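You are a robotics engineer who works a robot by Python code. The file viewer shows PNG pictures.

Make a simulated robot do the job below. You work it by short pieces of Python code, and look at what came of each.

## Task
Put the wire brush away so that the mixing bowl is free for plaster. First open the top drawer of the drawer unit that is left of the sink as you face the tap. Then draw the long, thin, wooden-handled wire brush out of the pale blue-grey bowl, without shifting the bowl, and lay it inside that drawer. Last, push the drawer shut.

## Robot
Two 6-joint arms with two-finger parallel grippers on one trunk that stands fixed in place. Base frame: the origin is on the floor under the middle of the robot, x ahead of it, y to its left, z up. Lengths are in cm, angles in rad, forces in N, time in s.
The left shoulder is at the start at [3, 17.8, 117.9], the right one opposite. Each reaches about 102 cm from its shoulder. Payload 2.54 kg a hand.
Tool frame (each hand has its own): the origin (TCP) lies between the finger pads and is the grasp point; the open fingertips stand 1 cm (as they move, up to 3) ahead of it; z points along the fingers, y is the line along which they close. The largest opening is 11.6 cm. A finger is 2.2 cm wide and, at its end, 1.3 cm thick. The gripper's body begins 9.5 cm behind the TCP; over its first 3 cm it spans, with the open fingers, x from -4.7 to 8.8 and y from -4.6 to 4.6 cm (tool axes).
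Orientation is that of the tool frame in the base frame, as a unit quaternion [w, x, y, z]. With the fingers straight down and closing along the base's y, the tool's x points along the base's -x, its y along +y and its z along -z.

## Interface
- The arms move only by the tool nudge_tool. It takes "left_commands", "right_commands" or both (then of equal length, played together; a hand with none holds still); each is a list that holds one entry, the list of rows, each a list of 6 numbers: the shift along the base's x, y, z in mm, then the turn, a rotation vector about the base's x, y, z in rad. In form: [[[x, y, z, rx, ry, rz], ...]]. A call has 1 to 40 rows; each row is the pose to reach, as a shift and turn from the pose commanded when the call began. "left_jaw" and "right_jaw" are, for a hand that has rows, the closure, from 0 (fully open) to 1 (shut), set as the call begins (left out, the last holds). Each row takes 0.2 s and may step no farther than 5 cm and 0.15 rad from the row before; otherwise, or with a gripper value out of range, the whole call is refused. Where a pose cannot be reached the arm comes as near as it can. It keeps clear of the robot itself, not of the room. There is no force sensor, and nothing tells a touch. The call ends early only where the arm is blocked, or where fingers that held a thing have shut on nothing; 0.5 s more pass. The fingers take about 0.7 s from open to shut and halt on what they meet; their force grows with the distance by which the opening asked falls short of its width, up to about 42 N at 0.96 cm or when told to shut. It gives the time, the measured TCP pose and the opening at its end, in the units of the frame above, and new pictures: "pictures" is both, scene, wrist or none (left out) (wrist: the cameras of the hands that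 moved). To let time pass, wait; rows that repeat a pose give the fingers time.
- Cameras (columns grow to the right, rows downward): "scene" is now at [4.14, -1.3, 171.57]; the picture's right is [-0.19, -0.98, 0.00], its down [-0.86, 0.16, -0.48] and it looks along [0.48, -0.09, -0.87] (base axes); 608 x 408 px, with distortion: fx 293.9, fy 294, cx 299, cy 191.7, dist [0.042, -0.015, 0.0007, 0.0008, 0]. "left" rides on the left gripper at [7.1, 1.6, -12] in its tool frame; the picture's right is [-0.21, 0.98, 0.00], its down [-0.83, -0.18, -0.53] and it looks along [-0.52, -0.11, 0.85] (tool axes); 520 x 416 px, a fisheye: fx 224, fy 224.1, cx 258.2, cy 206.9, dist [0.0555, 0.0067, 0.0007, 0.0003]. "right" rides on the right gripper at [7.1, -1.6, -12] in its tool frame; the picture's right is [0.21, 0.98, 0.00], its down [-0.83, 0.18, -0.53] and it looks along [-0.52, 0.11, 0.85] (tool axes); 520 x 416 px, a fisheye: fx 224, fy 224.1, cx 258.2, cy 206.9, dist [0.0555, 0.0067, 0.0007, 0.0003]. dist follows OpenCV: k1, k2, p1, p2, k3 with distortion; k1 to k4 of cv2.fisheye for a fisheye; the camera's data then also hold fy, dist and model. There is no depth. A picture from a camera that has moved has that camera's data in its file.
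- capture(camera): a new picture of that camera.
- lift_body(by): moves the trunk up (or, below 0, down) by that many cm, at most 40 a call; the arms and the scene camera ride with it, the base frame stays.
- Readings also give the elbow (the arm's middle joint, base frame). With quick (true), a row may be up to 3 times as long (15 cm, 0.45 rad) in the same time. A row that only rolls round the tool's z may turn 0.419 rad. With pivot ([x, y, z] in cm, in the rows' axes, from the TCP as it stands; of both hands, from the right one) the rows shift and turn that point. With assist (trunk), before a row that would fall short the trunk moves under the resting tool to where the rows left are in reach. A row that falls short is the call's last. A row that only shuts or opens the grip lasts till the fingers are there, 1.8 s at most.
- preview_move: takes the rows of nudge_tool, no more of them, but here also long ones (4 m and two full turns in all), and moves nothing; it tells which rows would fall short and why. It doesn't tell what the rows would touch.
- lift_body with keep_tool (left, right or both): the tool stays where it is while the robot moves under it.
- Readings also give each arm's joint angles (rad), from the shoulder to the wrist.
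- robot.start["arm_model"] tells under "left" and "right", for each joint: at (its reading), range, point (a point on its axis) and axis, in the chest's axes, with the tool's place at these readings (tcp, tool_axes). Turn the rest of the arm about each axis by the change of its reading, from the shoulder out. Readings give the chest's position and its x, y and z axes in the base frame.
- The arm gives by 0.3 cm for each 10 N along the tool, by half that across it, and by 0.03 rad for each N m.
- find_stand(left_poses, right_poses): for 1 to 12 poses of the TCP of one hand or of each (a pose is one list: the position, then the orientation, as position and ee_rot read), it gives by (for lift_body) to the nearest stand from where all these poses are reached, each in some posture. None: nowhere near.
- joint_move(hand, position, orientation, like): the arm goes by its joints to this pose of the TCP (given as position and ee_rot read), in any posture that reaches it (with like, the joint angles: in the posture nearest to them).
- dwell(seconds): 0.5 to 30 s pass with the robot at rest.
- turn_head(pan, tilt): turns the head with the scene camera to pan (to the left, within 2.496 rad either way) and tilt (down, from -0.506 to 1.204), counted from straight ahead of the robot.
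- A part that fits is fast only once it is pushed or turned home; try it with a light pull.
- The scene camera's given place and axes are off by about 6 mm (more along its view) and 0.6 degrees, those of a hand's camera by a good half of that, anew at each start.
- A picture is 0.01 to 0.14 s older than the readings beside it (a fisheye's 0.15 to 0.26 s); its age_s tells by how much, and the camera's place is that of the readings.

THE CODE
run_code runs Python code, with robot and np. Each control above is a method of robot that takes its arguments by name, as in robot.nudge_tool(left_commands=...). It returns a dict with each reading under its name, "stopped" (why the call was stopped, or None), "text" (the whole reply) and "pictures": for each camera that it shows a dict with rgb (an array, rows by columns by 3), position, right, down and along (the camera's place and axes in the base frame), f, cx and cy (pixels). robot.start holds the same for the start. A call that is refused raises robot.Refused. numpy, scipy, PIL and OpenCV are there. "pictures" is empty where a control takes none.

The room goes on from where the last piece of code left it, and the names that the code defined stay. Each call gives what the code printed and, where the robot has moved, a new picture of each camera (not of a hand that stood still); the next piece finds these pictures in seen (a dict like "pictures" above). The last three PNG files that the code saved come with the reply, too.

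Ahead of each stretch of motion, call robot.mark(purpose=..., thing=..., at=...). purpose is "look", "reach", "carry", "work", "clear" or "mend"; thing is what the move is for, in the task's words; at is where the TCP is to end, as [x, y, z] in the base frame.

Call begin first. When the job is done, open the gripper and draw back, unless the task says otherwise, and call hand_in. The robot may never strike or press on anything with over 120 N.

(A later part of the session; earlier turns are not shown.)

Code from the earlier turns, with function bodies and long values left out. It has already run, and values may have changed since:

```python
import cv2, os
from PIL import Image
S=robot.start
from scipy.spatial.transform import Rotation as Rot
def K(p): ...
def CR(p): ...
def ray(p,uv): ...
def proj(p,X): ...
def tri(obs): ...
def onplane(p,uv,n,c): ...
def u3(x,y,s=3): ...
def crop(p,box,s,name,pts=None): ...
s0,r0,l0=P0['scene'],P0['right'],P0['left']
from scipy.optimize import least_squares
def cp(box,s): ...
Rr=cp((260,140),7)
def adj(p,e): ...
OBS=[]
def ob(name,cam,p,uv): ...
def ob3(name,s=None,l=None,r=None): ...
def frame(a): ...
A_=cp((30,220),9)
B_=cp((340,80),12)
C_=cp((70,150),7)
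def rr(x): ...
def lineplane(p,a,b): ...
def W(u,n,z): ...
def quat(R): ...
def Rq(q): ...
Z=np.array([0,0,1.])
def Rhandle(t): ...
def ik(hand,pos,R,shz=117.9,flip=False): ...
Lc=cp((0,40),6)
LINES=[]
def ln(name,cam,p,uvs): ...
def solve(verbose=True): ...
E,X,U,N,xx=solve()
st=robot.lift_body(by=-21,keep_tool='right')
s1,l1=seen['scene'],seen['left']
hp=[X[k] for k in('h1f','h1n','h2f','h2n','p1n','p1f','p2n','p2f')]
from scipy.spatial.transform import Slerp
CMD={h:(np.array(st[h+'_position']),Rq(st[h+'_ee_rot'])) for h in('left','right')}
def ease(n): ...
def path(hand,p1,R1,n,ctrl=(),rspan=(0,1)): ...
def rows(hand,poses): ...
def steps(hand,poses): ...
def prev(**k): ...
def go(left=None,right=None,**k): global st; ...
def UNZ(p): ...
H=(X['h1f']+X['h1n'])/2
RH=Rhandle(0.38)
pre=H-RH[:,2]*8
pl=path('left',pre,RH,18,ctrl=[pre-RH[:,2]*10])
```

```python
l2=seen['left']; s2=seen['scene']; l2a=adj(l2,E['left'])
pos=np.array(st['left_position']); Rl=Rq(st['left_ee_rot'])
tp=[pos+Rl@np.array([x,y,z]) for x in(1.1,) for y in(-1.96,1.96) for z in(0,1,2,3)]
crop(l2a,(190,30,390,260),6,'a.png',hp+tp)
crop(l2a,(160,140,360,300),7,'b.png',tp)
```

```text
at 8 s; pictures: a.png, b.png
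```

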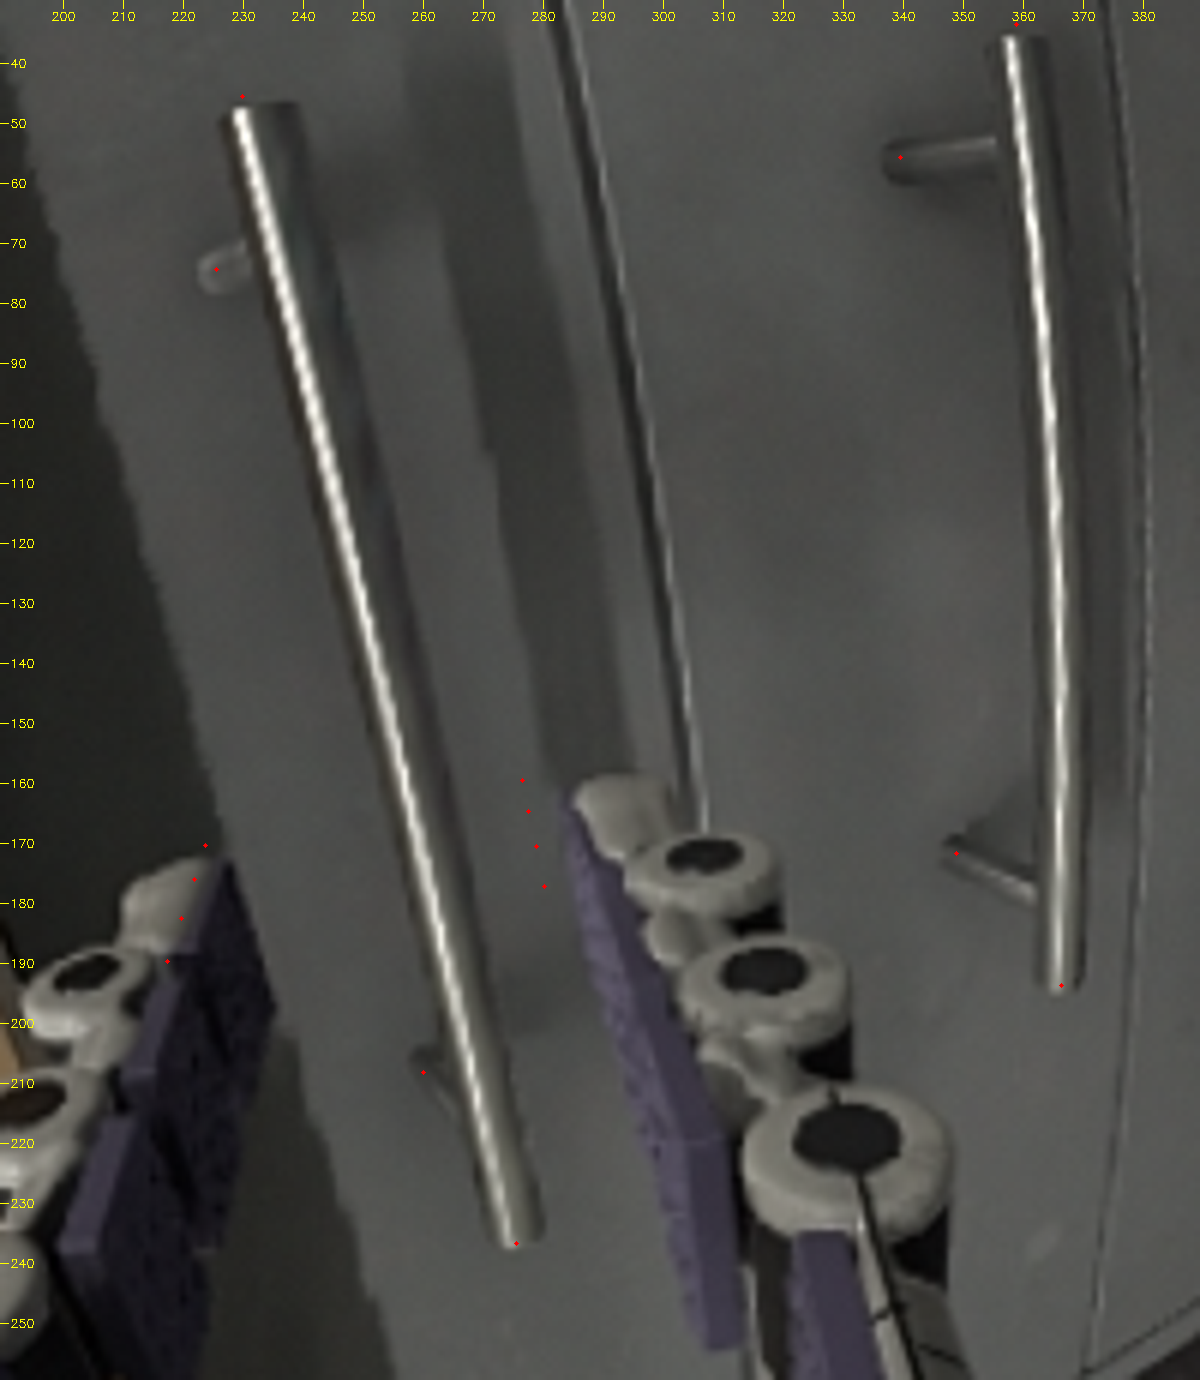

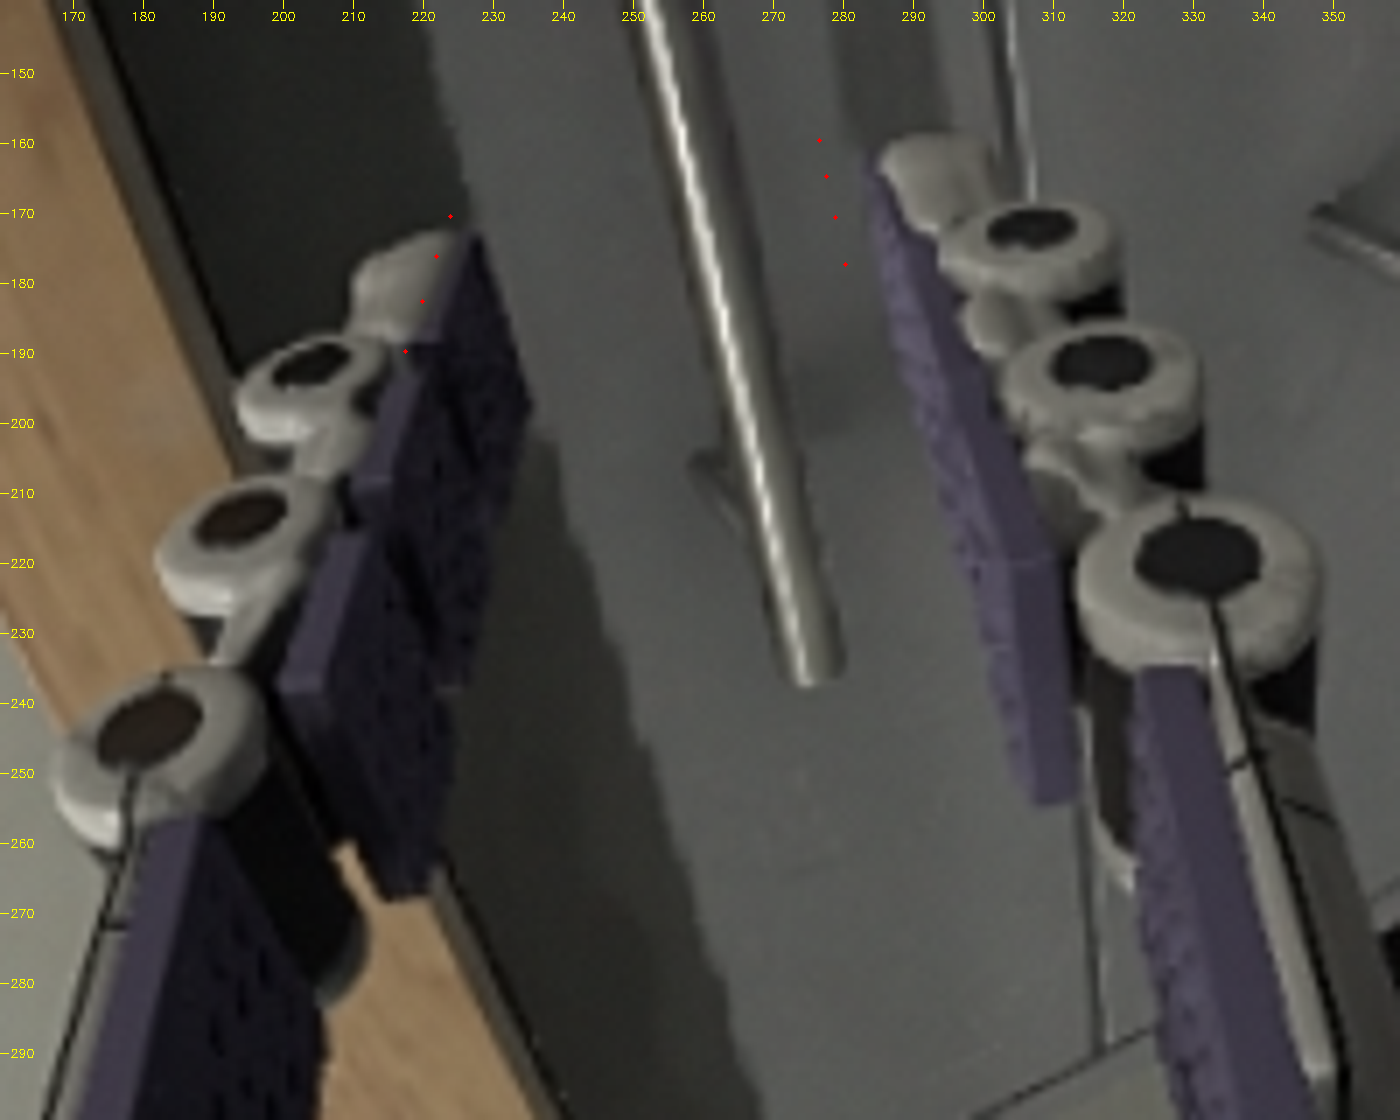

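```python
La=cp((190,30),6); Lb=cp((160,140),7); L1a=cp((160,230),7)
for n,q in dict(h1cn=(260,106),h1cf=(520,1240),p1n=(218,272),p1f=(425,1062),p2n=(897,162),p2f=(953,850),h2cn=(1021,35),h2cf=(1062,988)).items(): ob(n,'left',l2,La(*q))
for n,q in dict(h1n=(110,388),h1f=(631,584),h2n=(208,104),h2f=(638,295),p1n=(131,460),p1f=(530,603),p2n=(222,179),p2f=(551,322)).items(): ob(n,'left',l1,L1a(*q))
FING=[]
def fing(cam,p,state,key,items):
    for sx,sy,uv in items: FING.append((cam,p,np.array(state[cam+'_position']),Rq(state[cam+'_ee_rot']),state[cam+'_grip_width'],key,sx,sy,np.array(uv)))
fing('left',l2,st,1,[(1,-1,Lb(478,232)),(-1,-1,Lb(533,405)),(1,1,Lb(863,152))])
fing('left',l0,S,0,[(1,-1,Lc(1030,936)),(-1,-1,Lc(1104,1082)),(1,1,u3(1038,490))])
fing('right',r0,S,0,[(1,-1,C_(735,110)),(-1,-1,C_(728,313)),(1,1,Rr(588,418)),(-1,1,Rr(508,598))])
for f in FING[::3]: print(f[3].T@(f[1]['position']-f[2]))
def solve(verbose=True):
    names=sorted(set(o[0] for o in OBS))
    free=[n for n in names if not(n[0] in'hp' and n[1].isdigit())]
    X0=[tri([(o[2],o[3]) for o in OBS if o[0]==n])[0] for n in free]
    x0=np.r_[np.zeros(18),0.79,-58,56,10,79,65,50,38,3,8,-58,91,87,17,1,2.4,1.1,0,np.ravel(X0)]
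    def unpack(x):
        E=dict(scene=x[:6],left=x[6:12],right=x[12:18]); a,hn,hu,hl=x[18:22]; hz=x[22:26]; so,pl=x[26:28]
        U,N=frame(a); X={n:x[36+3*i:39+3*i] for i,n in enumerate(free)}
        for i in range(4):
            for s,sg in(('f',1),('n',-1)):
                X[f'h{i+1}{s}']=U*(hu+sg*hl)+N*hn+[0,0,hz[i]+.3]
                X[f'h{i+1}c{s}']=U*(hu+sg*hl)+N*hn+[0,0,hz[i]]
                X[f'p{i+1}{s}']=U*(hu+sg*pl)+N*(hn-so)+[0,0,hz[i]]
        Ls=dict(top=(x[28],x[29]),bot=(x[28],x[30]),door=(hn-so,x[31]),bar=(hn,hz[0]))
        return E,X,Ls,U,N
    def res(x):
        E,X,Ls,U,N=unpack(x); r=[]; c_={}
        def ad(p,c):
            if id(p) not in c_: c_[id(p)]=adj(p,E[c])
            return c_[id(p)]
        for c,p,ps,R,w,k,sx,sy,uv in FING:
            ps=p['position']-R@np.array([7.1,1.6 if c=='left' else -1.6,-12])
            r+=list((proj(ad(p,c),ps+R@np.array([sx*x[34],sy*(w/2+x[35]),x[32+k]]))-uv)/1.)
        for n,c,p,uv in OBS: r+=list((proj(ad(p,c),X[n])-uv)/.5)
        for n,c,p,uv in LINES:
            o,d=ray(ad(p,c),uv); m=np.cross(N*Ls[n][0]+Z*Ls[n][1]-o,U); r.append(d@m/np.linalg.norm(m)*p['f']/.5)
        r+=list(E['scene']/np.array([.35,.35,.6,.007,.007,.007]))
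        for c in('left','right'): r+=list(E[c]/np.array([.2,.2,.3,.004,.004,.004]))
        r+=[X['foot'][2]/.5,(x[32]-1)/.3,(x[34]-1.1)/.1,x[35]/.1]
        return np.array(r)
    o=least_squares(res,x0,loss='soft_l1',f_scale=2,max_nfev=30); E,X,Ls,U,N=unpack(o.x)
    if verbose:
        print('cost',o.cost,len(o.fun),E,o.x[18:36]); print('sd',np.sqrt(np.diag(np.linalg.inv(o.jac.T@o.jac)))[18:36])
        for n in names: print(n,X[n],'u,n',round(X[n]@U,2),round(X[n]@N,2),[np.round(proj(adj(p,E[c]),X[n])-uv,1).tolist() for m,c,p,uv in OBS if m==n])
        print(np.round(o.fun[:2*len(FING)],1))
    return E,X,U,N,o.x
E,X,U,N,xx=solve()
H=(X['h1cf']+X['h1cn'])/2; print(H,Rl.T@(H-pos))
```

```text
[  7.08    1.758 -12.1  ]
[  7.247   1.536 -12.086]
[  6.964  -1.37  -12.106]
[  6.964  -1.37  -12.106]
cost 48.77534766176249 237 {'scene': array([ 0.243, -0.236,  0.375,  0.001,  0.001, -0.   ]), 'left': array([-0.107,  0.11 , -0.07 , -0.008,  0.006, -0.006]), 'right': array([-0.057,  0.024, -0.319,  0.003,  0.002, -0.002])} [  0.786 -58.01   56.34   10.133  79.786  65.325  50.958  38.823   3.92
   8.032 -58.287  90.963  86.91   15.792   0.824   2.751   1.092   0.069]
sd [0.002 0.146 0.153 0.042 0.06  0.098 0.232 0.298 0.059 0.041 0.103 0.168
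 0.188 0.502 0.126 0.191 0.028 0.05 ]
btn [88.45  -7.324 93.155] u,n 57.32 -67.76 [[0.1, -0.2], [0.0, -0.1], [0.1, -0.1]]
cbot [102.92   22.489  88.587] u,n 88.64 -56.93 [[-0.4, -0.3], [-0.4, -0.3]]
ctop [104.635  22.7    91.044] u,n 90.01 -57.99 [[0.1, -0.3], [-0.0, -0.2], [0.1, -0.1]]
dh_post [ 33.379 -54.715  53.584] u,n -15.12 -62.28 [[-0.2, -0.2], [0.0, 0.2]]
dh_top [ 30.367 -51.869  68.453] u,n -15.24 -58.14 [[-0.1, -0.1], [0.0, 0.1]]
disp [92.239 -3.306 92.82 ] u,n 62.84 -67.6 [[0.1, -0.2], [0.0, -0.2], [0.1, 0.0]]
foot [107.09   19.212  -0.047] u,n 89.27 -62.19 [[-0.3, 0.1], [-0.3, 0.1]]
gap2 [ -1.8   -90.607  13.593] u,n -65.38 -62.76 [[-0.1, 0.2], [-0.1, 0.3]]
gapb [ 61.513 -26.214  17.549] u,n 24.92 -62.05 [[-0.1, -0.8], [0.1, -0.7], [-0.2, -0.1]]
h1cf [88.02   6.037 79.786] u,n 66.47 -58.01 [[0.2, -0.3]]
h1cn [73.698 -8.303 79.786] u,n 46.21 -58.01 [[-0.5, -0.4]]
h1f [88.02   6.037 80.086] u,n 66.47 -58.01 [[0.4, 0.3], [-0.4, 0.6], [-0.1, -0.1], [-0.2, 0.4]]
h1n [73.698 -8.303 80.086] u,n 46.21 -58.01 [[-0.2, 0.6], [0.0, -0.4], [0.0, -0.5], [0.2, 0.5]]
h2cf [88.02   6.037 65.325] u,n 66.47 -58.01 [[-0.1, -0.5]]
h2cn [73.698 -8.303 65.325] u,n 46.21 -58.01 [[0.0, -0.1]]
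h2f [88.02   6.037 65.625] u,n 66.47 -58.01 [[0.5, 0.4], [-0.2, 0.1], [-0.2, 0.1], [0.0, 0.2]]
h2n [73.698 -8.303 65.625] u,n 46.21 -58.01 [[-0.4, 0.0], [0.2, -0.7], [-0.0, -0.2], [-0.0, 0.1]]
h3f [88.02   6.037 51.258] u,n 66.47 -58.01 [[0.1, 0.2], [-0.0, 0.3], [-0.3, 0.3]]
h3n [73.698 -8.303 51.258] u,n 46.21 -58.01 [[-0.4, 0.2], [0.3, -0.2], [0.6, 0.1]]
h4f [88.02   6.037 39.123] u,n 66.47 -58.01 [[0.0, 0.2], [0.6, 0.6], [-0.1, 0.2]]
h4n [73.698 -8.303 39.123] u,n 46.21 -58.01 [[-0.0, 0.4], [0.3, -0.4], [0.4, 0.2]]
knot [76.956 -9.998 91.093] u,n 47.31 -61.51 [[0.0, 0.0], [-0.0, 0.0]]
p1f [89.308  1.78  79.786] u,n 64.37 -61.93 [[0.2, -0.1], [0.0, 0.6], [-0.0, 0.6]]
p1n [77.956 -9.586 79.786] u,n 48.31 -61.93 [[0.1, -0.7], [-0.2, 0.2], [1.1, 0.2], [0.5, 0.2]]
p2f [89.308  1.78  65.325] u,n 64.37 -61.93 [[0.5, 0.2], [0.1, 0.5], [-0.3, 0.2], [0.2, 0.1]]
p2n [77.956 -9.586 65.325] u,n 48.31 -61.93 [[0.5, -0.1], [-0.1, 0.1], [-0.0, -0.3], [0.0, 0.3], [-0.1, -0.2]]
sinkc [ 51.952 -43.813  90.615] u,n 5.72 -67.72 [[-0.2, 1.0], [-0.3, 0.2], [-0.1, 0.2]]
spoon [ 92.483 -27.044  91.13 ] u,n 46.22 -84.55 [[-0.1, 0.0], [-0.0, -0.3], [-0.1, 0.2]]
spot [ 45.129 -40.616  90.788] u,n 3.16 -60.63 [[-0.6, -0.1], [0.5, 0.2], [-0.3, -0.4]]
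[-0.2 -0.4 -0.4  0.2  0.2 -0.   0.5 -0.2 -0.4  0.6 -1.3 -0.4 -0.   0.6
 -0.1  0.4  0.   0.4 -0.1 -0.8]
[80.859 -1.133 79.786] [-0.131  0.163  8.207]
at 8 s; pictures: none, as the robot has not moved
```

```python
def campos(h,p,R): return p['position']-R@np.array([7.1,1.6 if h=='left' else -1.6,-12])
pc=campos('left',l2,Rl)
shift=(H-RH[:,2]*1.0)-pc; print(RH.T@shift)
G=CMD['left'][0]+shift
go(left=path('left',G,RH,7))
go(left=[(G,RH)],left_jaw=1.0)
```

```text
[-0.104  0.026  7.307]
None
clock: 10.2
left_position: [80.39, -0.66, 80.11]
left_ee_rot: [0.214, -0.315, 0.766, -0.517]
left_grip_width: 3.93
left_joint angles: [-0.038, 1.033, 0.0, 2.456, 1.04, 0.824, 0.375]
left_elbow: [33.73, 16.48, 115.08]
right_position: [51.98, -23.61, 113.61]
right_ee_rot: [-0.001, 0.0, 1.0, 0.0]
right_grip_width: 11.58
right_joint angles: [0.117, 0.201, 0.0, 1.358, 0.0, 1.569, -0.117]
right_elbow: [9.84, -18.92, 131.55]
left joints allow a turn about the tool's z of: [3.316, -2.618]
trunk travel left (down, up): [-1.7, 52.3]
chest position: [0.28, -0.01, 96.66]
chest axes: [[1.0, 0.0, -0.0034], [0.0, 1.0, 0.0004], [0.0034, -0.0004, 1.0]]
head pan, tilt: [-0.187, 1.063]
left unz [ 56.344 -57.344  80.11 ] err [-0.098 -0.046  0.143] rot err [ 0.003  0.    -0.002]
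None
clock: 11.0
left_position: [80.3, -0.64, 79.92]
left_ee_rot: [0.211, -0.317, 0.765, -0.52]
left_grip_width: 1.12
left_joint angles: [-0.037, 1.037, 0.0, 2.457, 1.045, 0.827, 0.377]
left_elbow: [33.53, 16.52, 114.77]
right_position: [52.01, -23.6, 113.6]
right_ee_rot: [-0.001, 0.0, 1.0, 0.0]
right_grip_width: 11.58
right_joint angles: [0.117, 0.201, 0.0, 1.358, 0.0, 1.569, -0.117]
right_elbow: [9.84, -18.92, 131.55]
left joints allow a turn about the tool's z of: [3.316, -2.618]
trunk travel left (down, up): [-1.7, 52.3]
chest position: [0.46, 0.01, 96.71]
chest axes: [[1.0, 0.0, -0.0037], [0.0, 1.0, 0.0003], [0.0037, -0.0003, 1.0]]
head pan, tilt: [-0.187, 1.063]
left unz [ 56.294 -57.267  79.92 ] err [-0.147  0.032 -0.047] rot err [-0.005  0.005 -0.002]
at 11 s; pictures: scene, left
```

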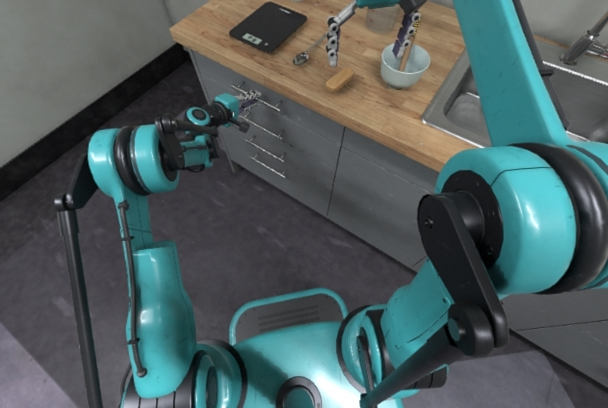

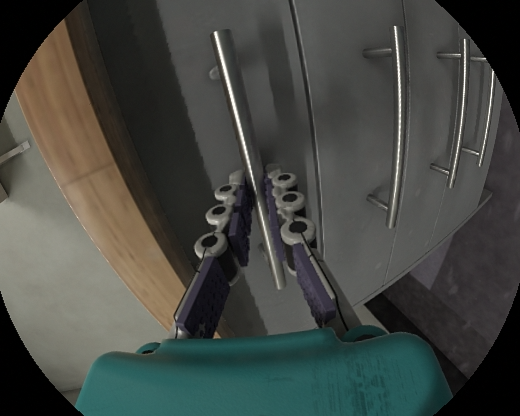

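```python
l3=seen['left']; s3=seen['scene']; st_closed=st
pl=path('left',G+N*26,RH,17)
r=prev(left=pl)
if 'every row' in r['text']:
    robot.mark(purpose='work',thing='top drawer',at=[float(v) for v in pl[-1][0]])
    go(left=pl)
```

```text
left steps (np.float64(2.3452244759946304), 1.2314786588013362e-16)
every row is in reach
None
clock: 14.8
left_position: [61.96, 17.64, 80.02]
left_ee_rot: [0.212, -0.316, 0.765, -0.52]
left_grip_width: 1.12
left_joint angles: [0.36, 0.831, 0.0, 2.847, 1.162, 1.182, 0.164]
left_elbow: [27.53, 27.24, 120.45]
right_position: [52.08, -23.57, 113.59]
right_ee_rot: [-0.001, 0.0, 1.0, 0.0]
right_grip_width: 11.58
right_joint angles: [0.117, 0.202, 0.0, 1.358, 0.0, 1.569, -0.117]
right_elbow: [9.84, -18.92, 131.55]
left joints allow a turn about the tool's z of: [3.142, -2.793]
trunk travel left (down, up): [-1.7, 52.3]
chest position: [0.44, 0.05, 96.71]
chest axes: [[1.0, 0.0, -0.0035], [0.0, 1.0, -0.0001], [0.0035, 0.0001, 1.0]]
head pan, tilt: [-0.187, 1.063]
left unz [ 56.267 -31.372  80.02 ] err [-0.174 -0.074  0.053] rot err [-0.004  0.002 -0.003]
at 15 s; pictures: scene, left
```

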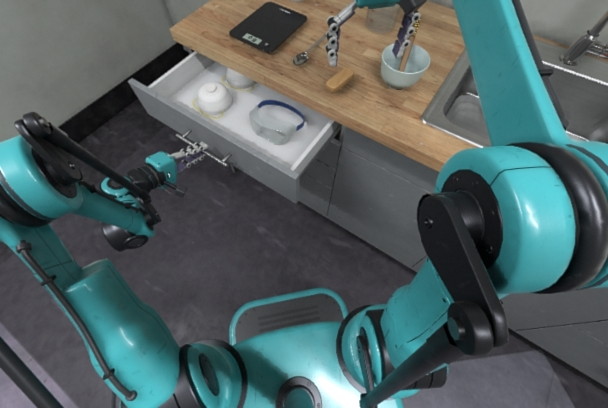

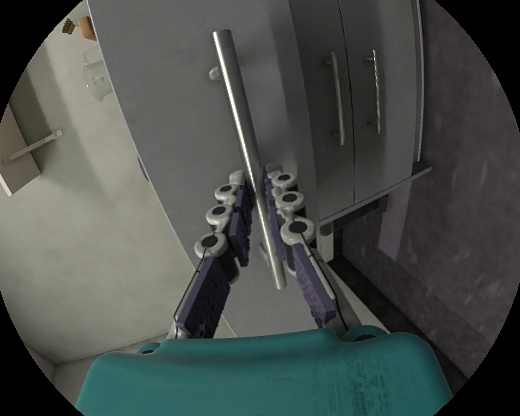

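```python
s4=seen['scene']; l4=seen['left']; st_open=st
r4=robot.capture(camera='right')['pictures']['right']
crop(s4,(120,35,350,215),6,'a.png')
crop(r4,(220,70,440,330),5,'b.png')
def ortho(p,z,u0,u1,n0,n1,s=14):
    # as one faces the counter: u decreases to the right, n grows downward
    uu,nn=np.meshgrid(np.arange(u1,u0,-1/s),np.arange(n0,n1,1/s))
    Pw=uu[...,None]*U+nn[...,None]*N+Z*z; q=proj(p,Pw).astype(np.float32)
    im=cv2.remap(p['rgb'],q[...,0],q[...,1],cv2.INTER_CUBIC).copy()
    for u in range(int(u0//5+1)*5,int(u1),5):
        x=int((u1-u)*s); cv2.line(im,(x,0),(x,8),(255,255,0),1); cv2.putText(im,str(u),(x-8,20),0,.4,(255,255,0),1)
        for n in range(int(n0//5+1)*5,int(n1),5): cv2.circle(im,(x,int((n-n0)*s)),1,(255,0,0),-1)
    for n in range(int(n0//5+1)*5,int(n1),5):
        y=int((n-n0)*s); cv2.line(im,(0,y),(8,y),(255,255,0),1); cv2.putText(im,str(n),(10,y+4),0,.4,(255,255,0),1)
    return im
s4a,r4a=adj(s4,E['scene']),adj(r4,E['right'])
Image.fromarray(np.vstack([ortho(p,75,20,92,-75,-30) for p in(s4a,r4a)])).save('c.png')
```

```text
at 15 s; pictures: a.png, b.png, c.png
```

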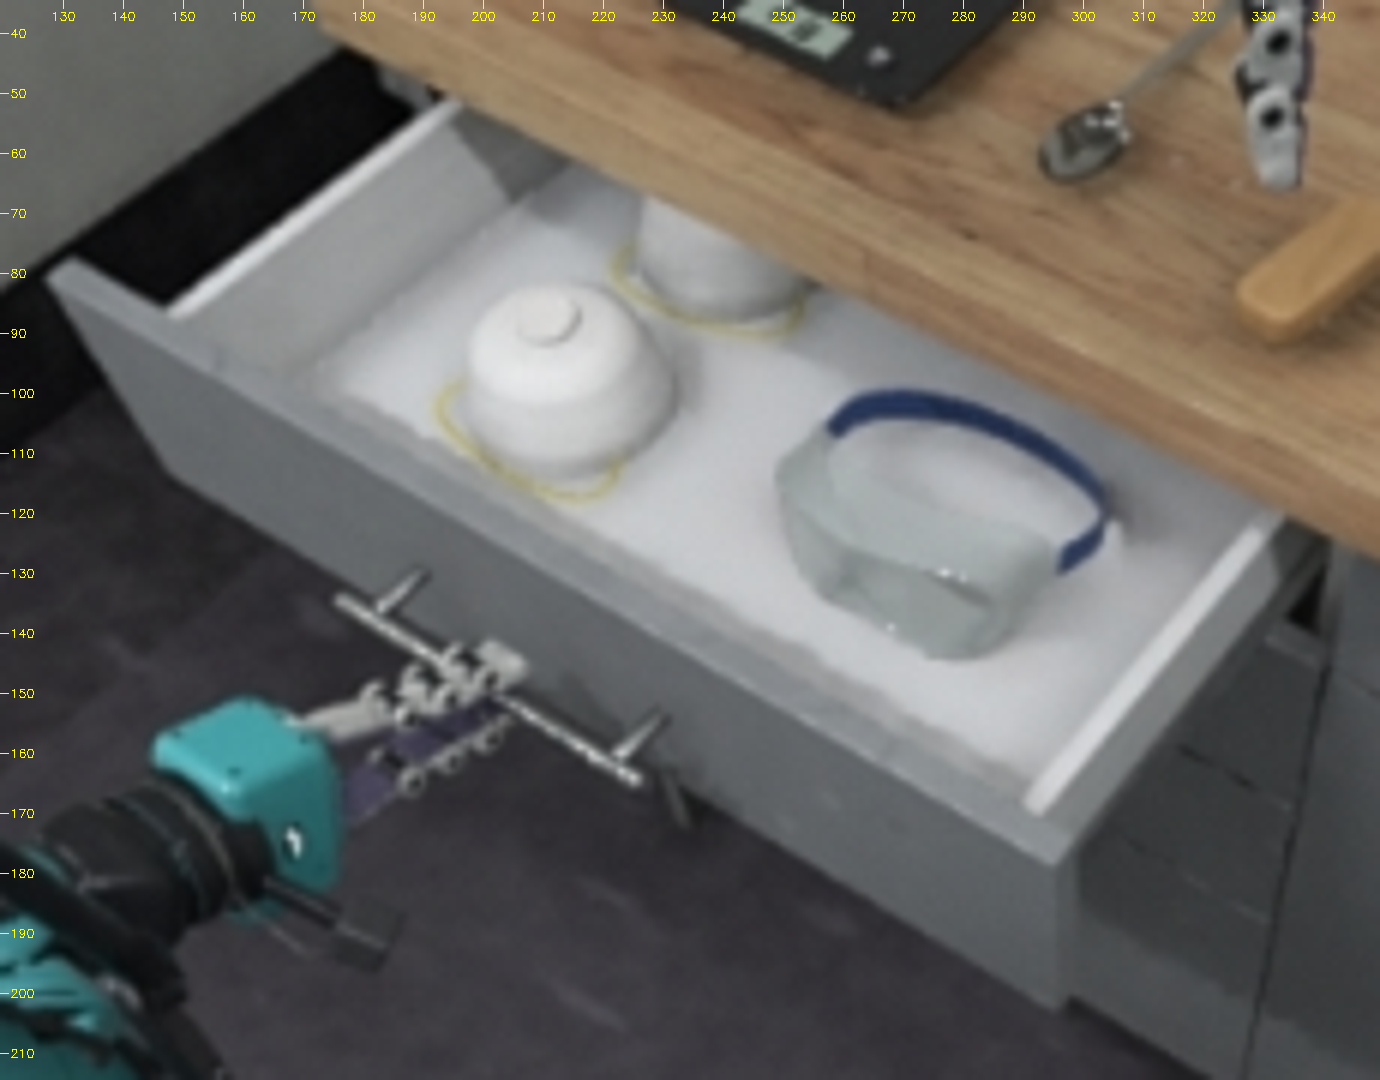

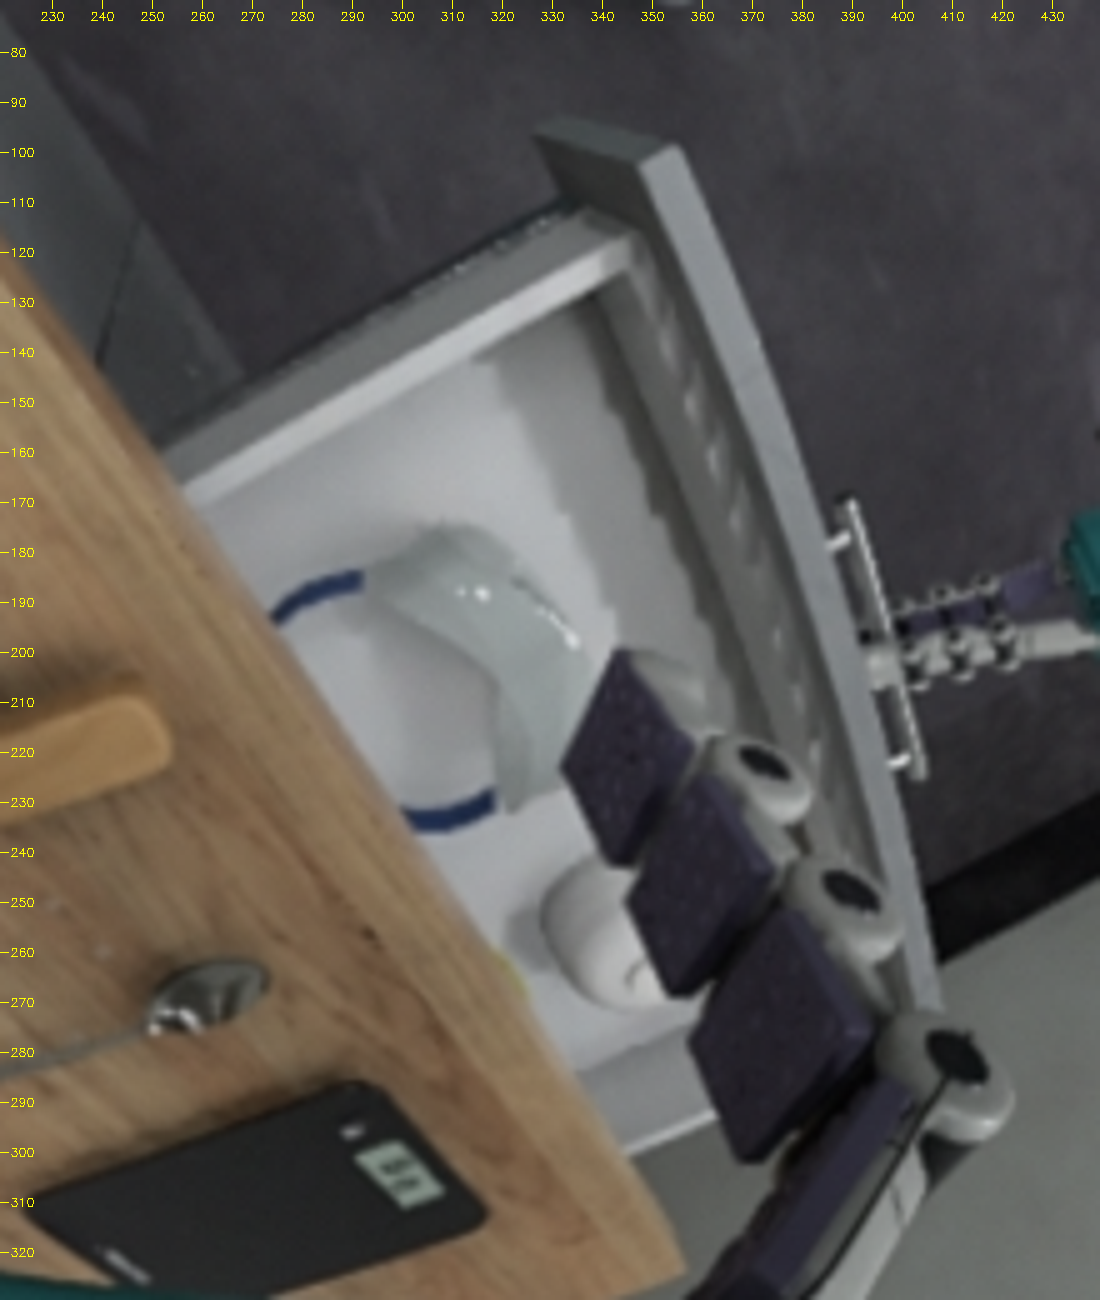

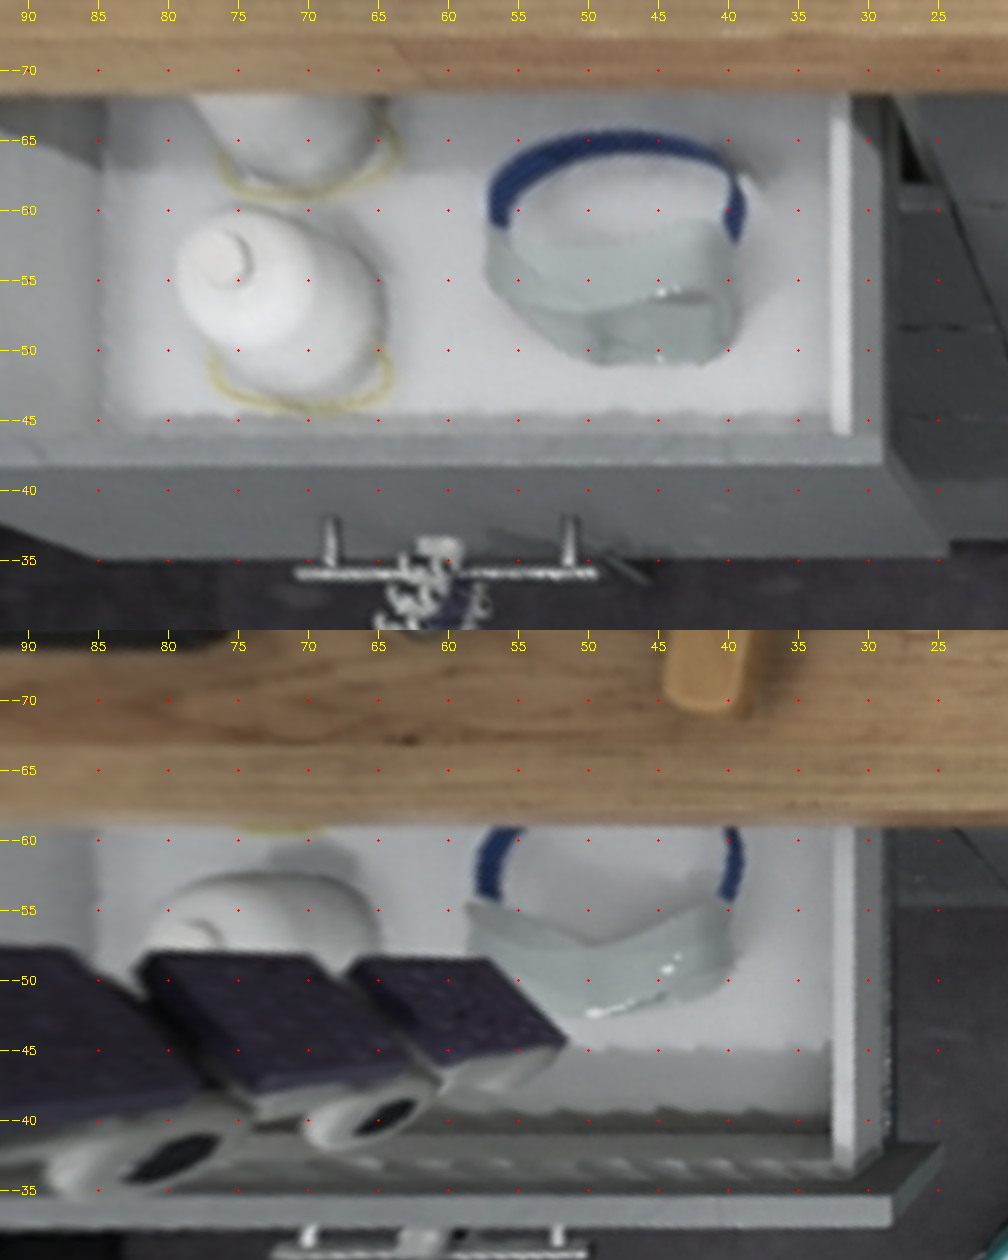

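```python
Sd=cp((120,35),6); Rd=cp((220,70),5)
for nm,a,b in [('front top outer corner',(1055,865),(682,146)),('front top inner corner',(1075,832),(637,166)),('front bottom outer',(1058,1012),(565,117)),('goggle glint',(962,577),(483,593)),('strap end',(1060,560),(362,580)),('strap end2',(832,428),(495,798)),('h near',(641,781),(848,497)),('h far',(337,597),(921,778))]:
    Pq,e=tri([(s4a,Sd(*a)),(r4a,Rd(*b))]); print(nm,UNZ(Pq),e)
# floor/far wall seam and shadow edge: same line in both pictures
for z in(73,74,75,76):
    print(z,'seam',UNZ(onplane(s4a,Sd(420,280),Z,z)),UNZ(onplane(r4a,Rd(630,1052),Z,z)),'shadow',UNZ(onplane(s4a,Sd(860,683),Z,z)),UNZ(onplane(r4a,Rd(556,505),Z,z)),'front seam',UNZ(onplane(r4a,Rd(660,450),Z,z)))
for z in(81,82,83,84): print(z,'side top inner',UNZ(onplane(s4a,Sd(1130,662),Z,z)),UNZ(onplane(r4a,Rd(400,392),Z,z)),'far side',UNZ(onplane(s4a,Sd(320,210),Z,z)))
s0a,s1a,l0a,l1a,r0a=adj(s0,E['scene']),adj(s1,E['scene']),adj(l0,E['left']),adj(l1,E['left']),adj(r0,E['right'])
S1=cp((350,0),11); L1c=cp((0,280),9)
rim=[(l0a,A_(*q)) for q in[(290,300),(350,318),(400,348),(490,430),(535,510),(518,557),(470,564),(340,504)]]+\
[(s0a,B_(*q)) for q in[(315,400),(330,480),(470,578),(570,596),(680,570),(748,500),(764,420)]]+\
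[(r0a,C_(*q)) for q in[(320,213),(390,225),(230,242),(174,330),(181,430),(215,500),(620,435),(634,520),(598,618),(510,652)]]+\
[(s1a,S1(*q)) for q in[(355,620),(380,690),(440,745),(565,797),(660,808),(770,785),(850,725),(877,660),(850,580),(760,510),(420,515)]]+\
[(l1a,L1c(*q)) for q in[(110,312),(165,336),(230,373),(365,466),(440,525),(470,572),(200,440),(300,512)]]
o=least_squares(rr,[68,-36,98,7]); bowl=o.x; print('bowl',UNZ(bowl[:3]),bowl[3],np.round(o.fun,2))
crop(s4,(380,10,440,95),14,'a.png'); crop(l4,(50,5,120,110),10,'b.png')
```

```text
front top outer corner [ 25.06  -36.228  86.633] [array([-0.6, -0.4]), array([-0.6, -0.9])]
front top inner corner [ 25.101 -38.046  86.662] [array([-0.1, -0.1]), array([-0.1, -0.1])]
front bottom outer [ 25.048 -36.206  72.874] [array([-0.6, -0.4]), array([-0.6, -0.8])]
goggle glint [ 40.697 -50.6    80.849] [array([-0.2, -0.3]), array([-0.2, -0.5])]
strap end [ 37.836 -55.267  79.521] [array([-0.1, -0.2]), array([-0.1, -0.3])]
strap end2 [ 52.49  -55.112  80.533] [array([0.1, 0.2]), array([0.1, 0.2])]
h near [ 46.419 -32.294  79.839] [array([-0.1, -0.1]), array([-0.1, -0.1])]
h far [ 66.807 -32.272  79.696] [array([-0.3, -0.4]), array([-0.1, -0.5])]
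73 seam [ 86.889 -55.892  73.   ] [ 88.254 -56.71   73.   ] shadow [ 45.1   -46.604  73.   ] [ 42.855 -45.143  73.   ] front seam [ 42.928 -38.875  73.   ]
74 seam [ 85.793 -55.226  74.   ] [ 86.856 -56.575  74.   ] shadow [ 44.544 -46.057  74.   ] [ 42.313 -45.226  74.   ] front seam [ 42.385 -39.076  74.   ]
75 seam [ 84.697 -54.559  75.   ] [ 85.458 -56.44   75.   ] shadow [ 43.989 -45.511  75.   ] [ 41.771 -45.309  75.   ] front seam [ 41.841 -39.277  75.   ]
76 seam [ 83.6   -53.893  76.   ] [ 84.06  -56.305  76.   ] shadow [ 43.433 -44.965  76.   ] [ 41.228 -45.392  76.   ] front seam [ 41.297 -39.478  76.   ]
81 side top inner [ 30.467 -50.76   81.   ] [ 30.266 -49.48   81.   ] far side [ 86.838 -51.482  81.   ]
82 side top inner [ 30.058 -50.091  82.   ] [ 29.906 -49.481  82.   ] far side [ 85.616 -50.802  82.   ]
83 side top inner [ 29.649 -49.421  83.   ] [ 29.547 -49.482  83.   ] far side [ 84.394 -50.123  83.   ]
84 side top inner [ 29.241 -48.752  84.   ] [ 29.188 -49.484  84.   ] far side [ 83.172 -49.443  84.   ]
bowl [ 17.823 -77.639  98.712] 6.089265905766624 [ 0.01 -0.12 -0.31 -0.51 -0.38 -0.18  0.04  0.3   0.04  0.27  0.12  0.16
  0.04 -0.17 -0.04 -0.01 -0.02 -0.1  -0.08 -0.02  0.01  0.23  0.25  0.39
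  0.17  0.07  0.07  0.   -0.04 -0.01 -0.11 -0.13  0.06  0.24  0.27 -0.01
  0.33  0.15  0.03 -0.24 -0.04 -0.26 -0.41 -0.09]
at 15 s; pictures: a.png, b.png
```

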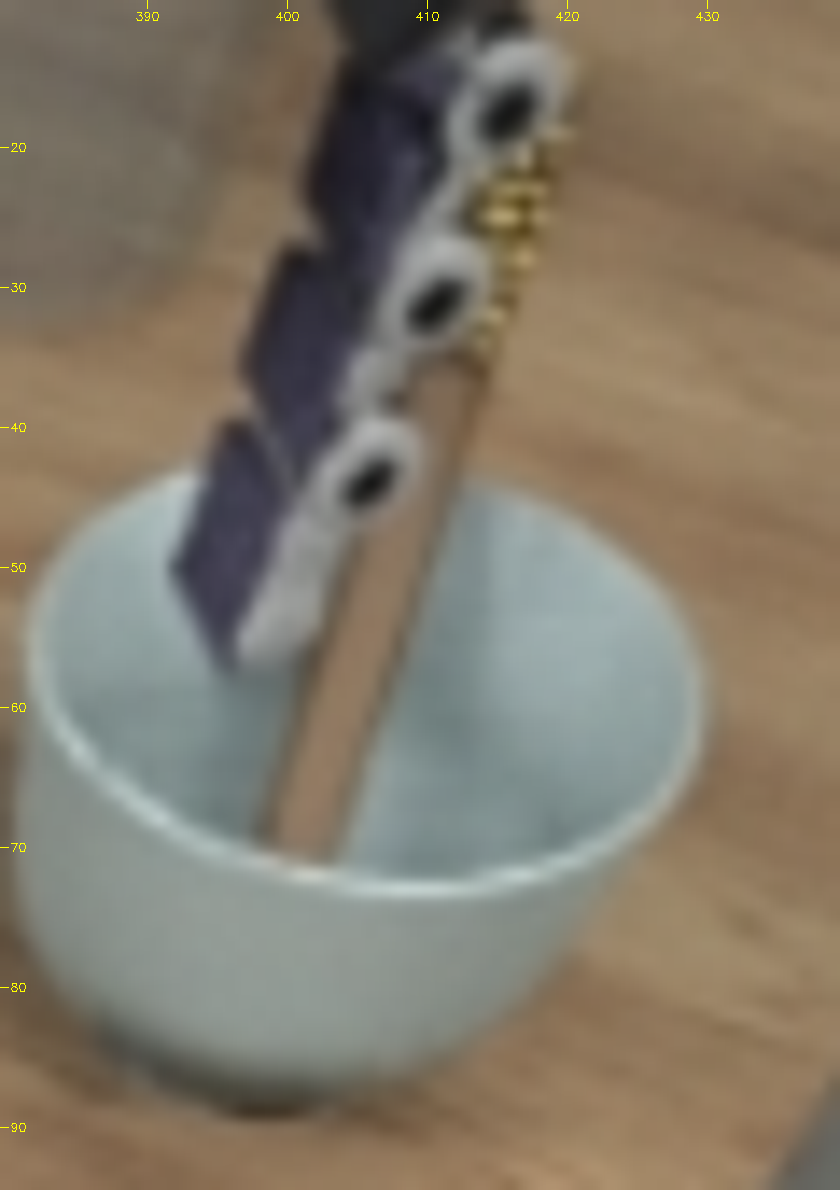

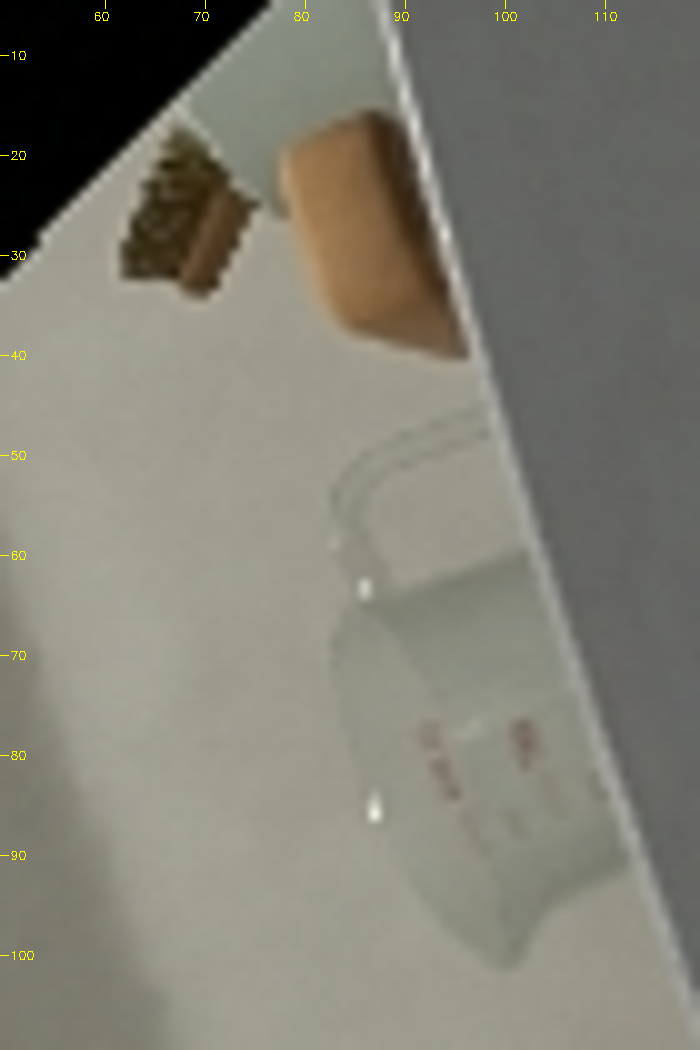

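```python
n1,c1=lineplane(s1a,S1(563,785),S1(678,410))
bp=[]
for nm,p,q in [('low',l0a,A_(440,390)),('mid',l0a,A_(414,550)),('top',l0a,A_(384,742)),('l1 low',l1a,L1c(347,480)),('l1 mid',l1a,L1c(345,590)),('l1 top',l1a,L1c(340,760)),('l4 top',adj(l4,E['left']),cp((50,5),10)(195,290))]:
    Pq=onplane(p,q,n1,c1); bp.append(Pq); print(nm,UNZ(Pq))
bp=np.array(bp); bc=bp.mean(0); bd=np.linalg.svd(bp-bc)[2][0]; bd*=np.sign(bd[2]); print(UNZ(bd),np.degrees(np.arcsin(bd[2])))
def onaxis(z): return bc+bd*(z-bc[2])/bd[2]
print('end',UNZ(onaxis(92.2)),'len',np.linalg.norm(onaxis(92.2)-bp[2]))
def Rbrush(bd,lean=0):
    x=-bd; y=np.cross(Z,bd); y/=np.linalg.norm(y); z=np.cross(x,y); R=np.array([x,y,z]).T
    return R@Rot.from_euler('y',lean).as_matrix()
RB=Rbrush(bd); print(RB)
gp=onaxis(97.2); print('grasp',UNZ(gp))
preR=gp-RB[:,2]*(2.3+8)
print(UNZ(preR),UNZ(CMD['right'][0]))
pr=path('right',preR,RB,12)
print([ik('right',p,R,96.8).round(2) for p,R in pr[::3]],ik('right',gp-RB[:,2]*2.3,RB,96.8))
r=prev(right=pr+[(gp-RB[:,2]*2.3,RB)])
```

```text
low [ 18.009 -78.494  95.629]
mid [ 19.226 -82.635  99.356]
top [ 20.665 -87.456 104.178]
l1 low [ 18.667 -80.715  97.733]
l1 mid [ 19.437 -83.334 100.104]
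l1 top [ 20.609 -87.248 104.097]
l4 top [ 20.776 -87.885 104.238]
[ 0.21  -0.71   0.673] 42.27237659186913
end [ 16.953 -74.935  92.2  ] len 17.720727394893522
[[-0.65   0.477  0.591]
 [ 0.353  0.879 -0.321]
 [-0.673  0.    -0.74 ]]
grasp [ 18.515 -80.209  97.2  ]
[ 16.548 -73.566 104.822] [ 20.05  -53.441 113.67 ]
[array([ 0.12,  0.21,  0.  ,  1.37, -0.  ,  1.56,  0.11]), array([ 0.18,  0.17,  0.  ,  1.45, -0.03,  1.38,  0.05]), array([ 0.25,  0.14,  0.  ,  1.62, -0.07,  1.11, -0.07]), array([ 0.3 ,  0.18,  0.  ,  1.79, -0.15,  0.9 , -0.21])] [ 0.324  0.393  0.     1.961 -0.155  0.847 -0.232]
right steps (np.float64(7.9999999999999964), 0.11203570716174881)
every row is in reach
at 15 s; pictures: scene
```

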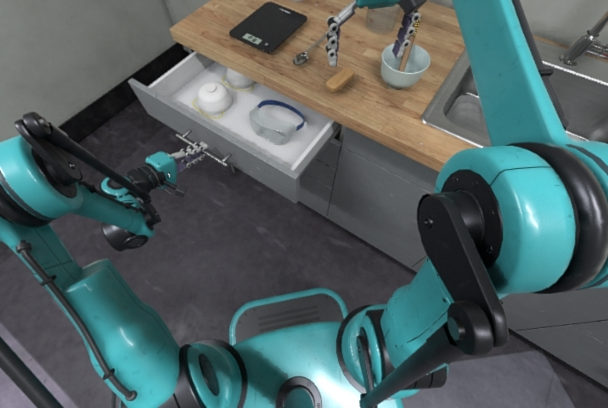

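```python
pr=path('right',preR,RB,12,ctrl=[preR-RB[:,2]*8])
robot.mark(purpose='reach',thing='wire brush',at=[float(v) for v in gp-RB[:,2]*2.3])
go(right=pr,right_jaw=0.68)
```

```text
None
clock: 18.3
left_position: [61.91, 17.69, 80.02]
left_ee_rot: [0.213, -0.317, 0.765, -0.519]
left_grip_width: 1.12
left_joint angles: [0.361, 0.831, 0.0, 2.847, 1.161, 1.182, 0.164]
left_elbow: [27.39, 27.16, 120.76]
right_position: [63.7, -40.14, 104.76]
right_ee_rot: [0.351, 0.227, 0.904, -0.088]
right_grip_width: 3.67
right_joint angles: [0.307, 0.185, 0.0, 1.831, -0.169, 0.845, 0.253]
right_elbow: [9.28, -19.65, 131.63]
right joints allow a turn about the tool's z of: [2.618, -3.142]
trunk travel left (down, up): [-1.7, 52.3]
chest position: [0.42, 0.04, 96.71]
chest axes: [[1.0, 0.0, -0.0033], [0.0, 1.0, 0.0], [0.0033, 0.0, 1.0]]
head pan, tilt: [-0.187, 1.063]
right unz [ 16.616 -73.436 104.76 ] err [ 0.068  0.13  -0.062] rot err [-0.001 -0.003  0.005]
at 18 s; pictures: scene, right
```

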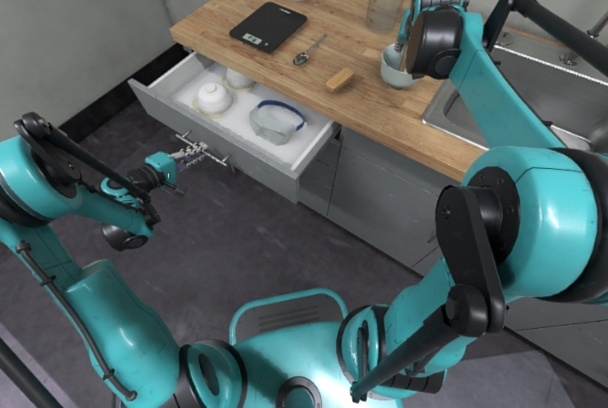

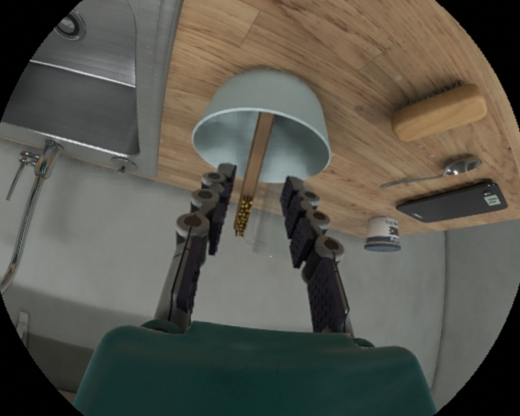

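```python
r5=seen['right']; s5=seen['scene']; st5=st; r5a=adj(r5,E['right'])
Rr5=Rq(st['right_ee_rot']); pc5=campos('right',r5,Rr5); print(pc5-np.array(st['right_position']))
th=np.linspace(0,2*np.pi,37); circ=[bowl[:3]+bowl[3]*np.array([np.cos(t),np.sin(t),0]) for t in th]
ax=[onaxis(z) for z in np.arange(93.2,104.3,1)]
tp=[pc5+Rr5@np.array([x,y,2.75]) for x in(1.1,-1.1) for y in(-1.9,1.9)]
crop(r5a,(180,60,345,250),7,'a.png',circ+ax+tp)
crop(r5a,(370,70,520,260),7,'b.png',[X['disp'],X['btn'],X['spoon']])
```

```text
[0.202 0.211 0.285]
at 18 s; pictures: a.png, b.png
```

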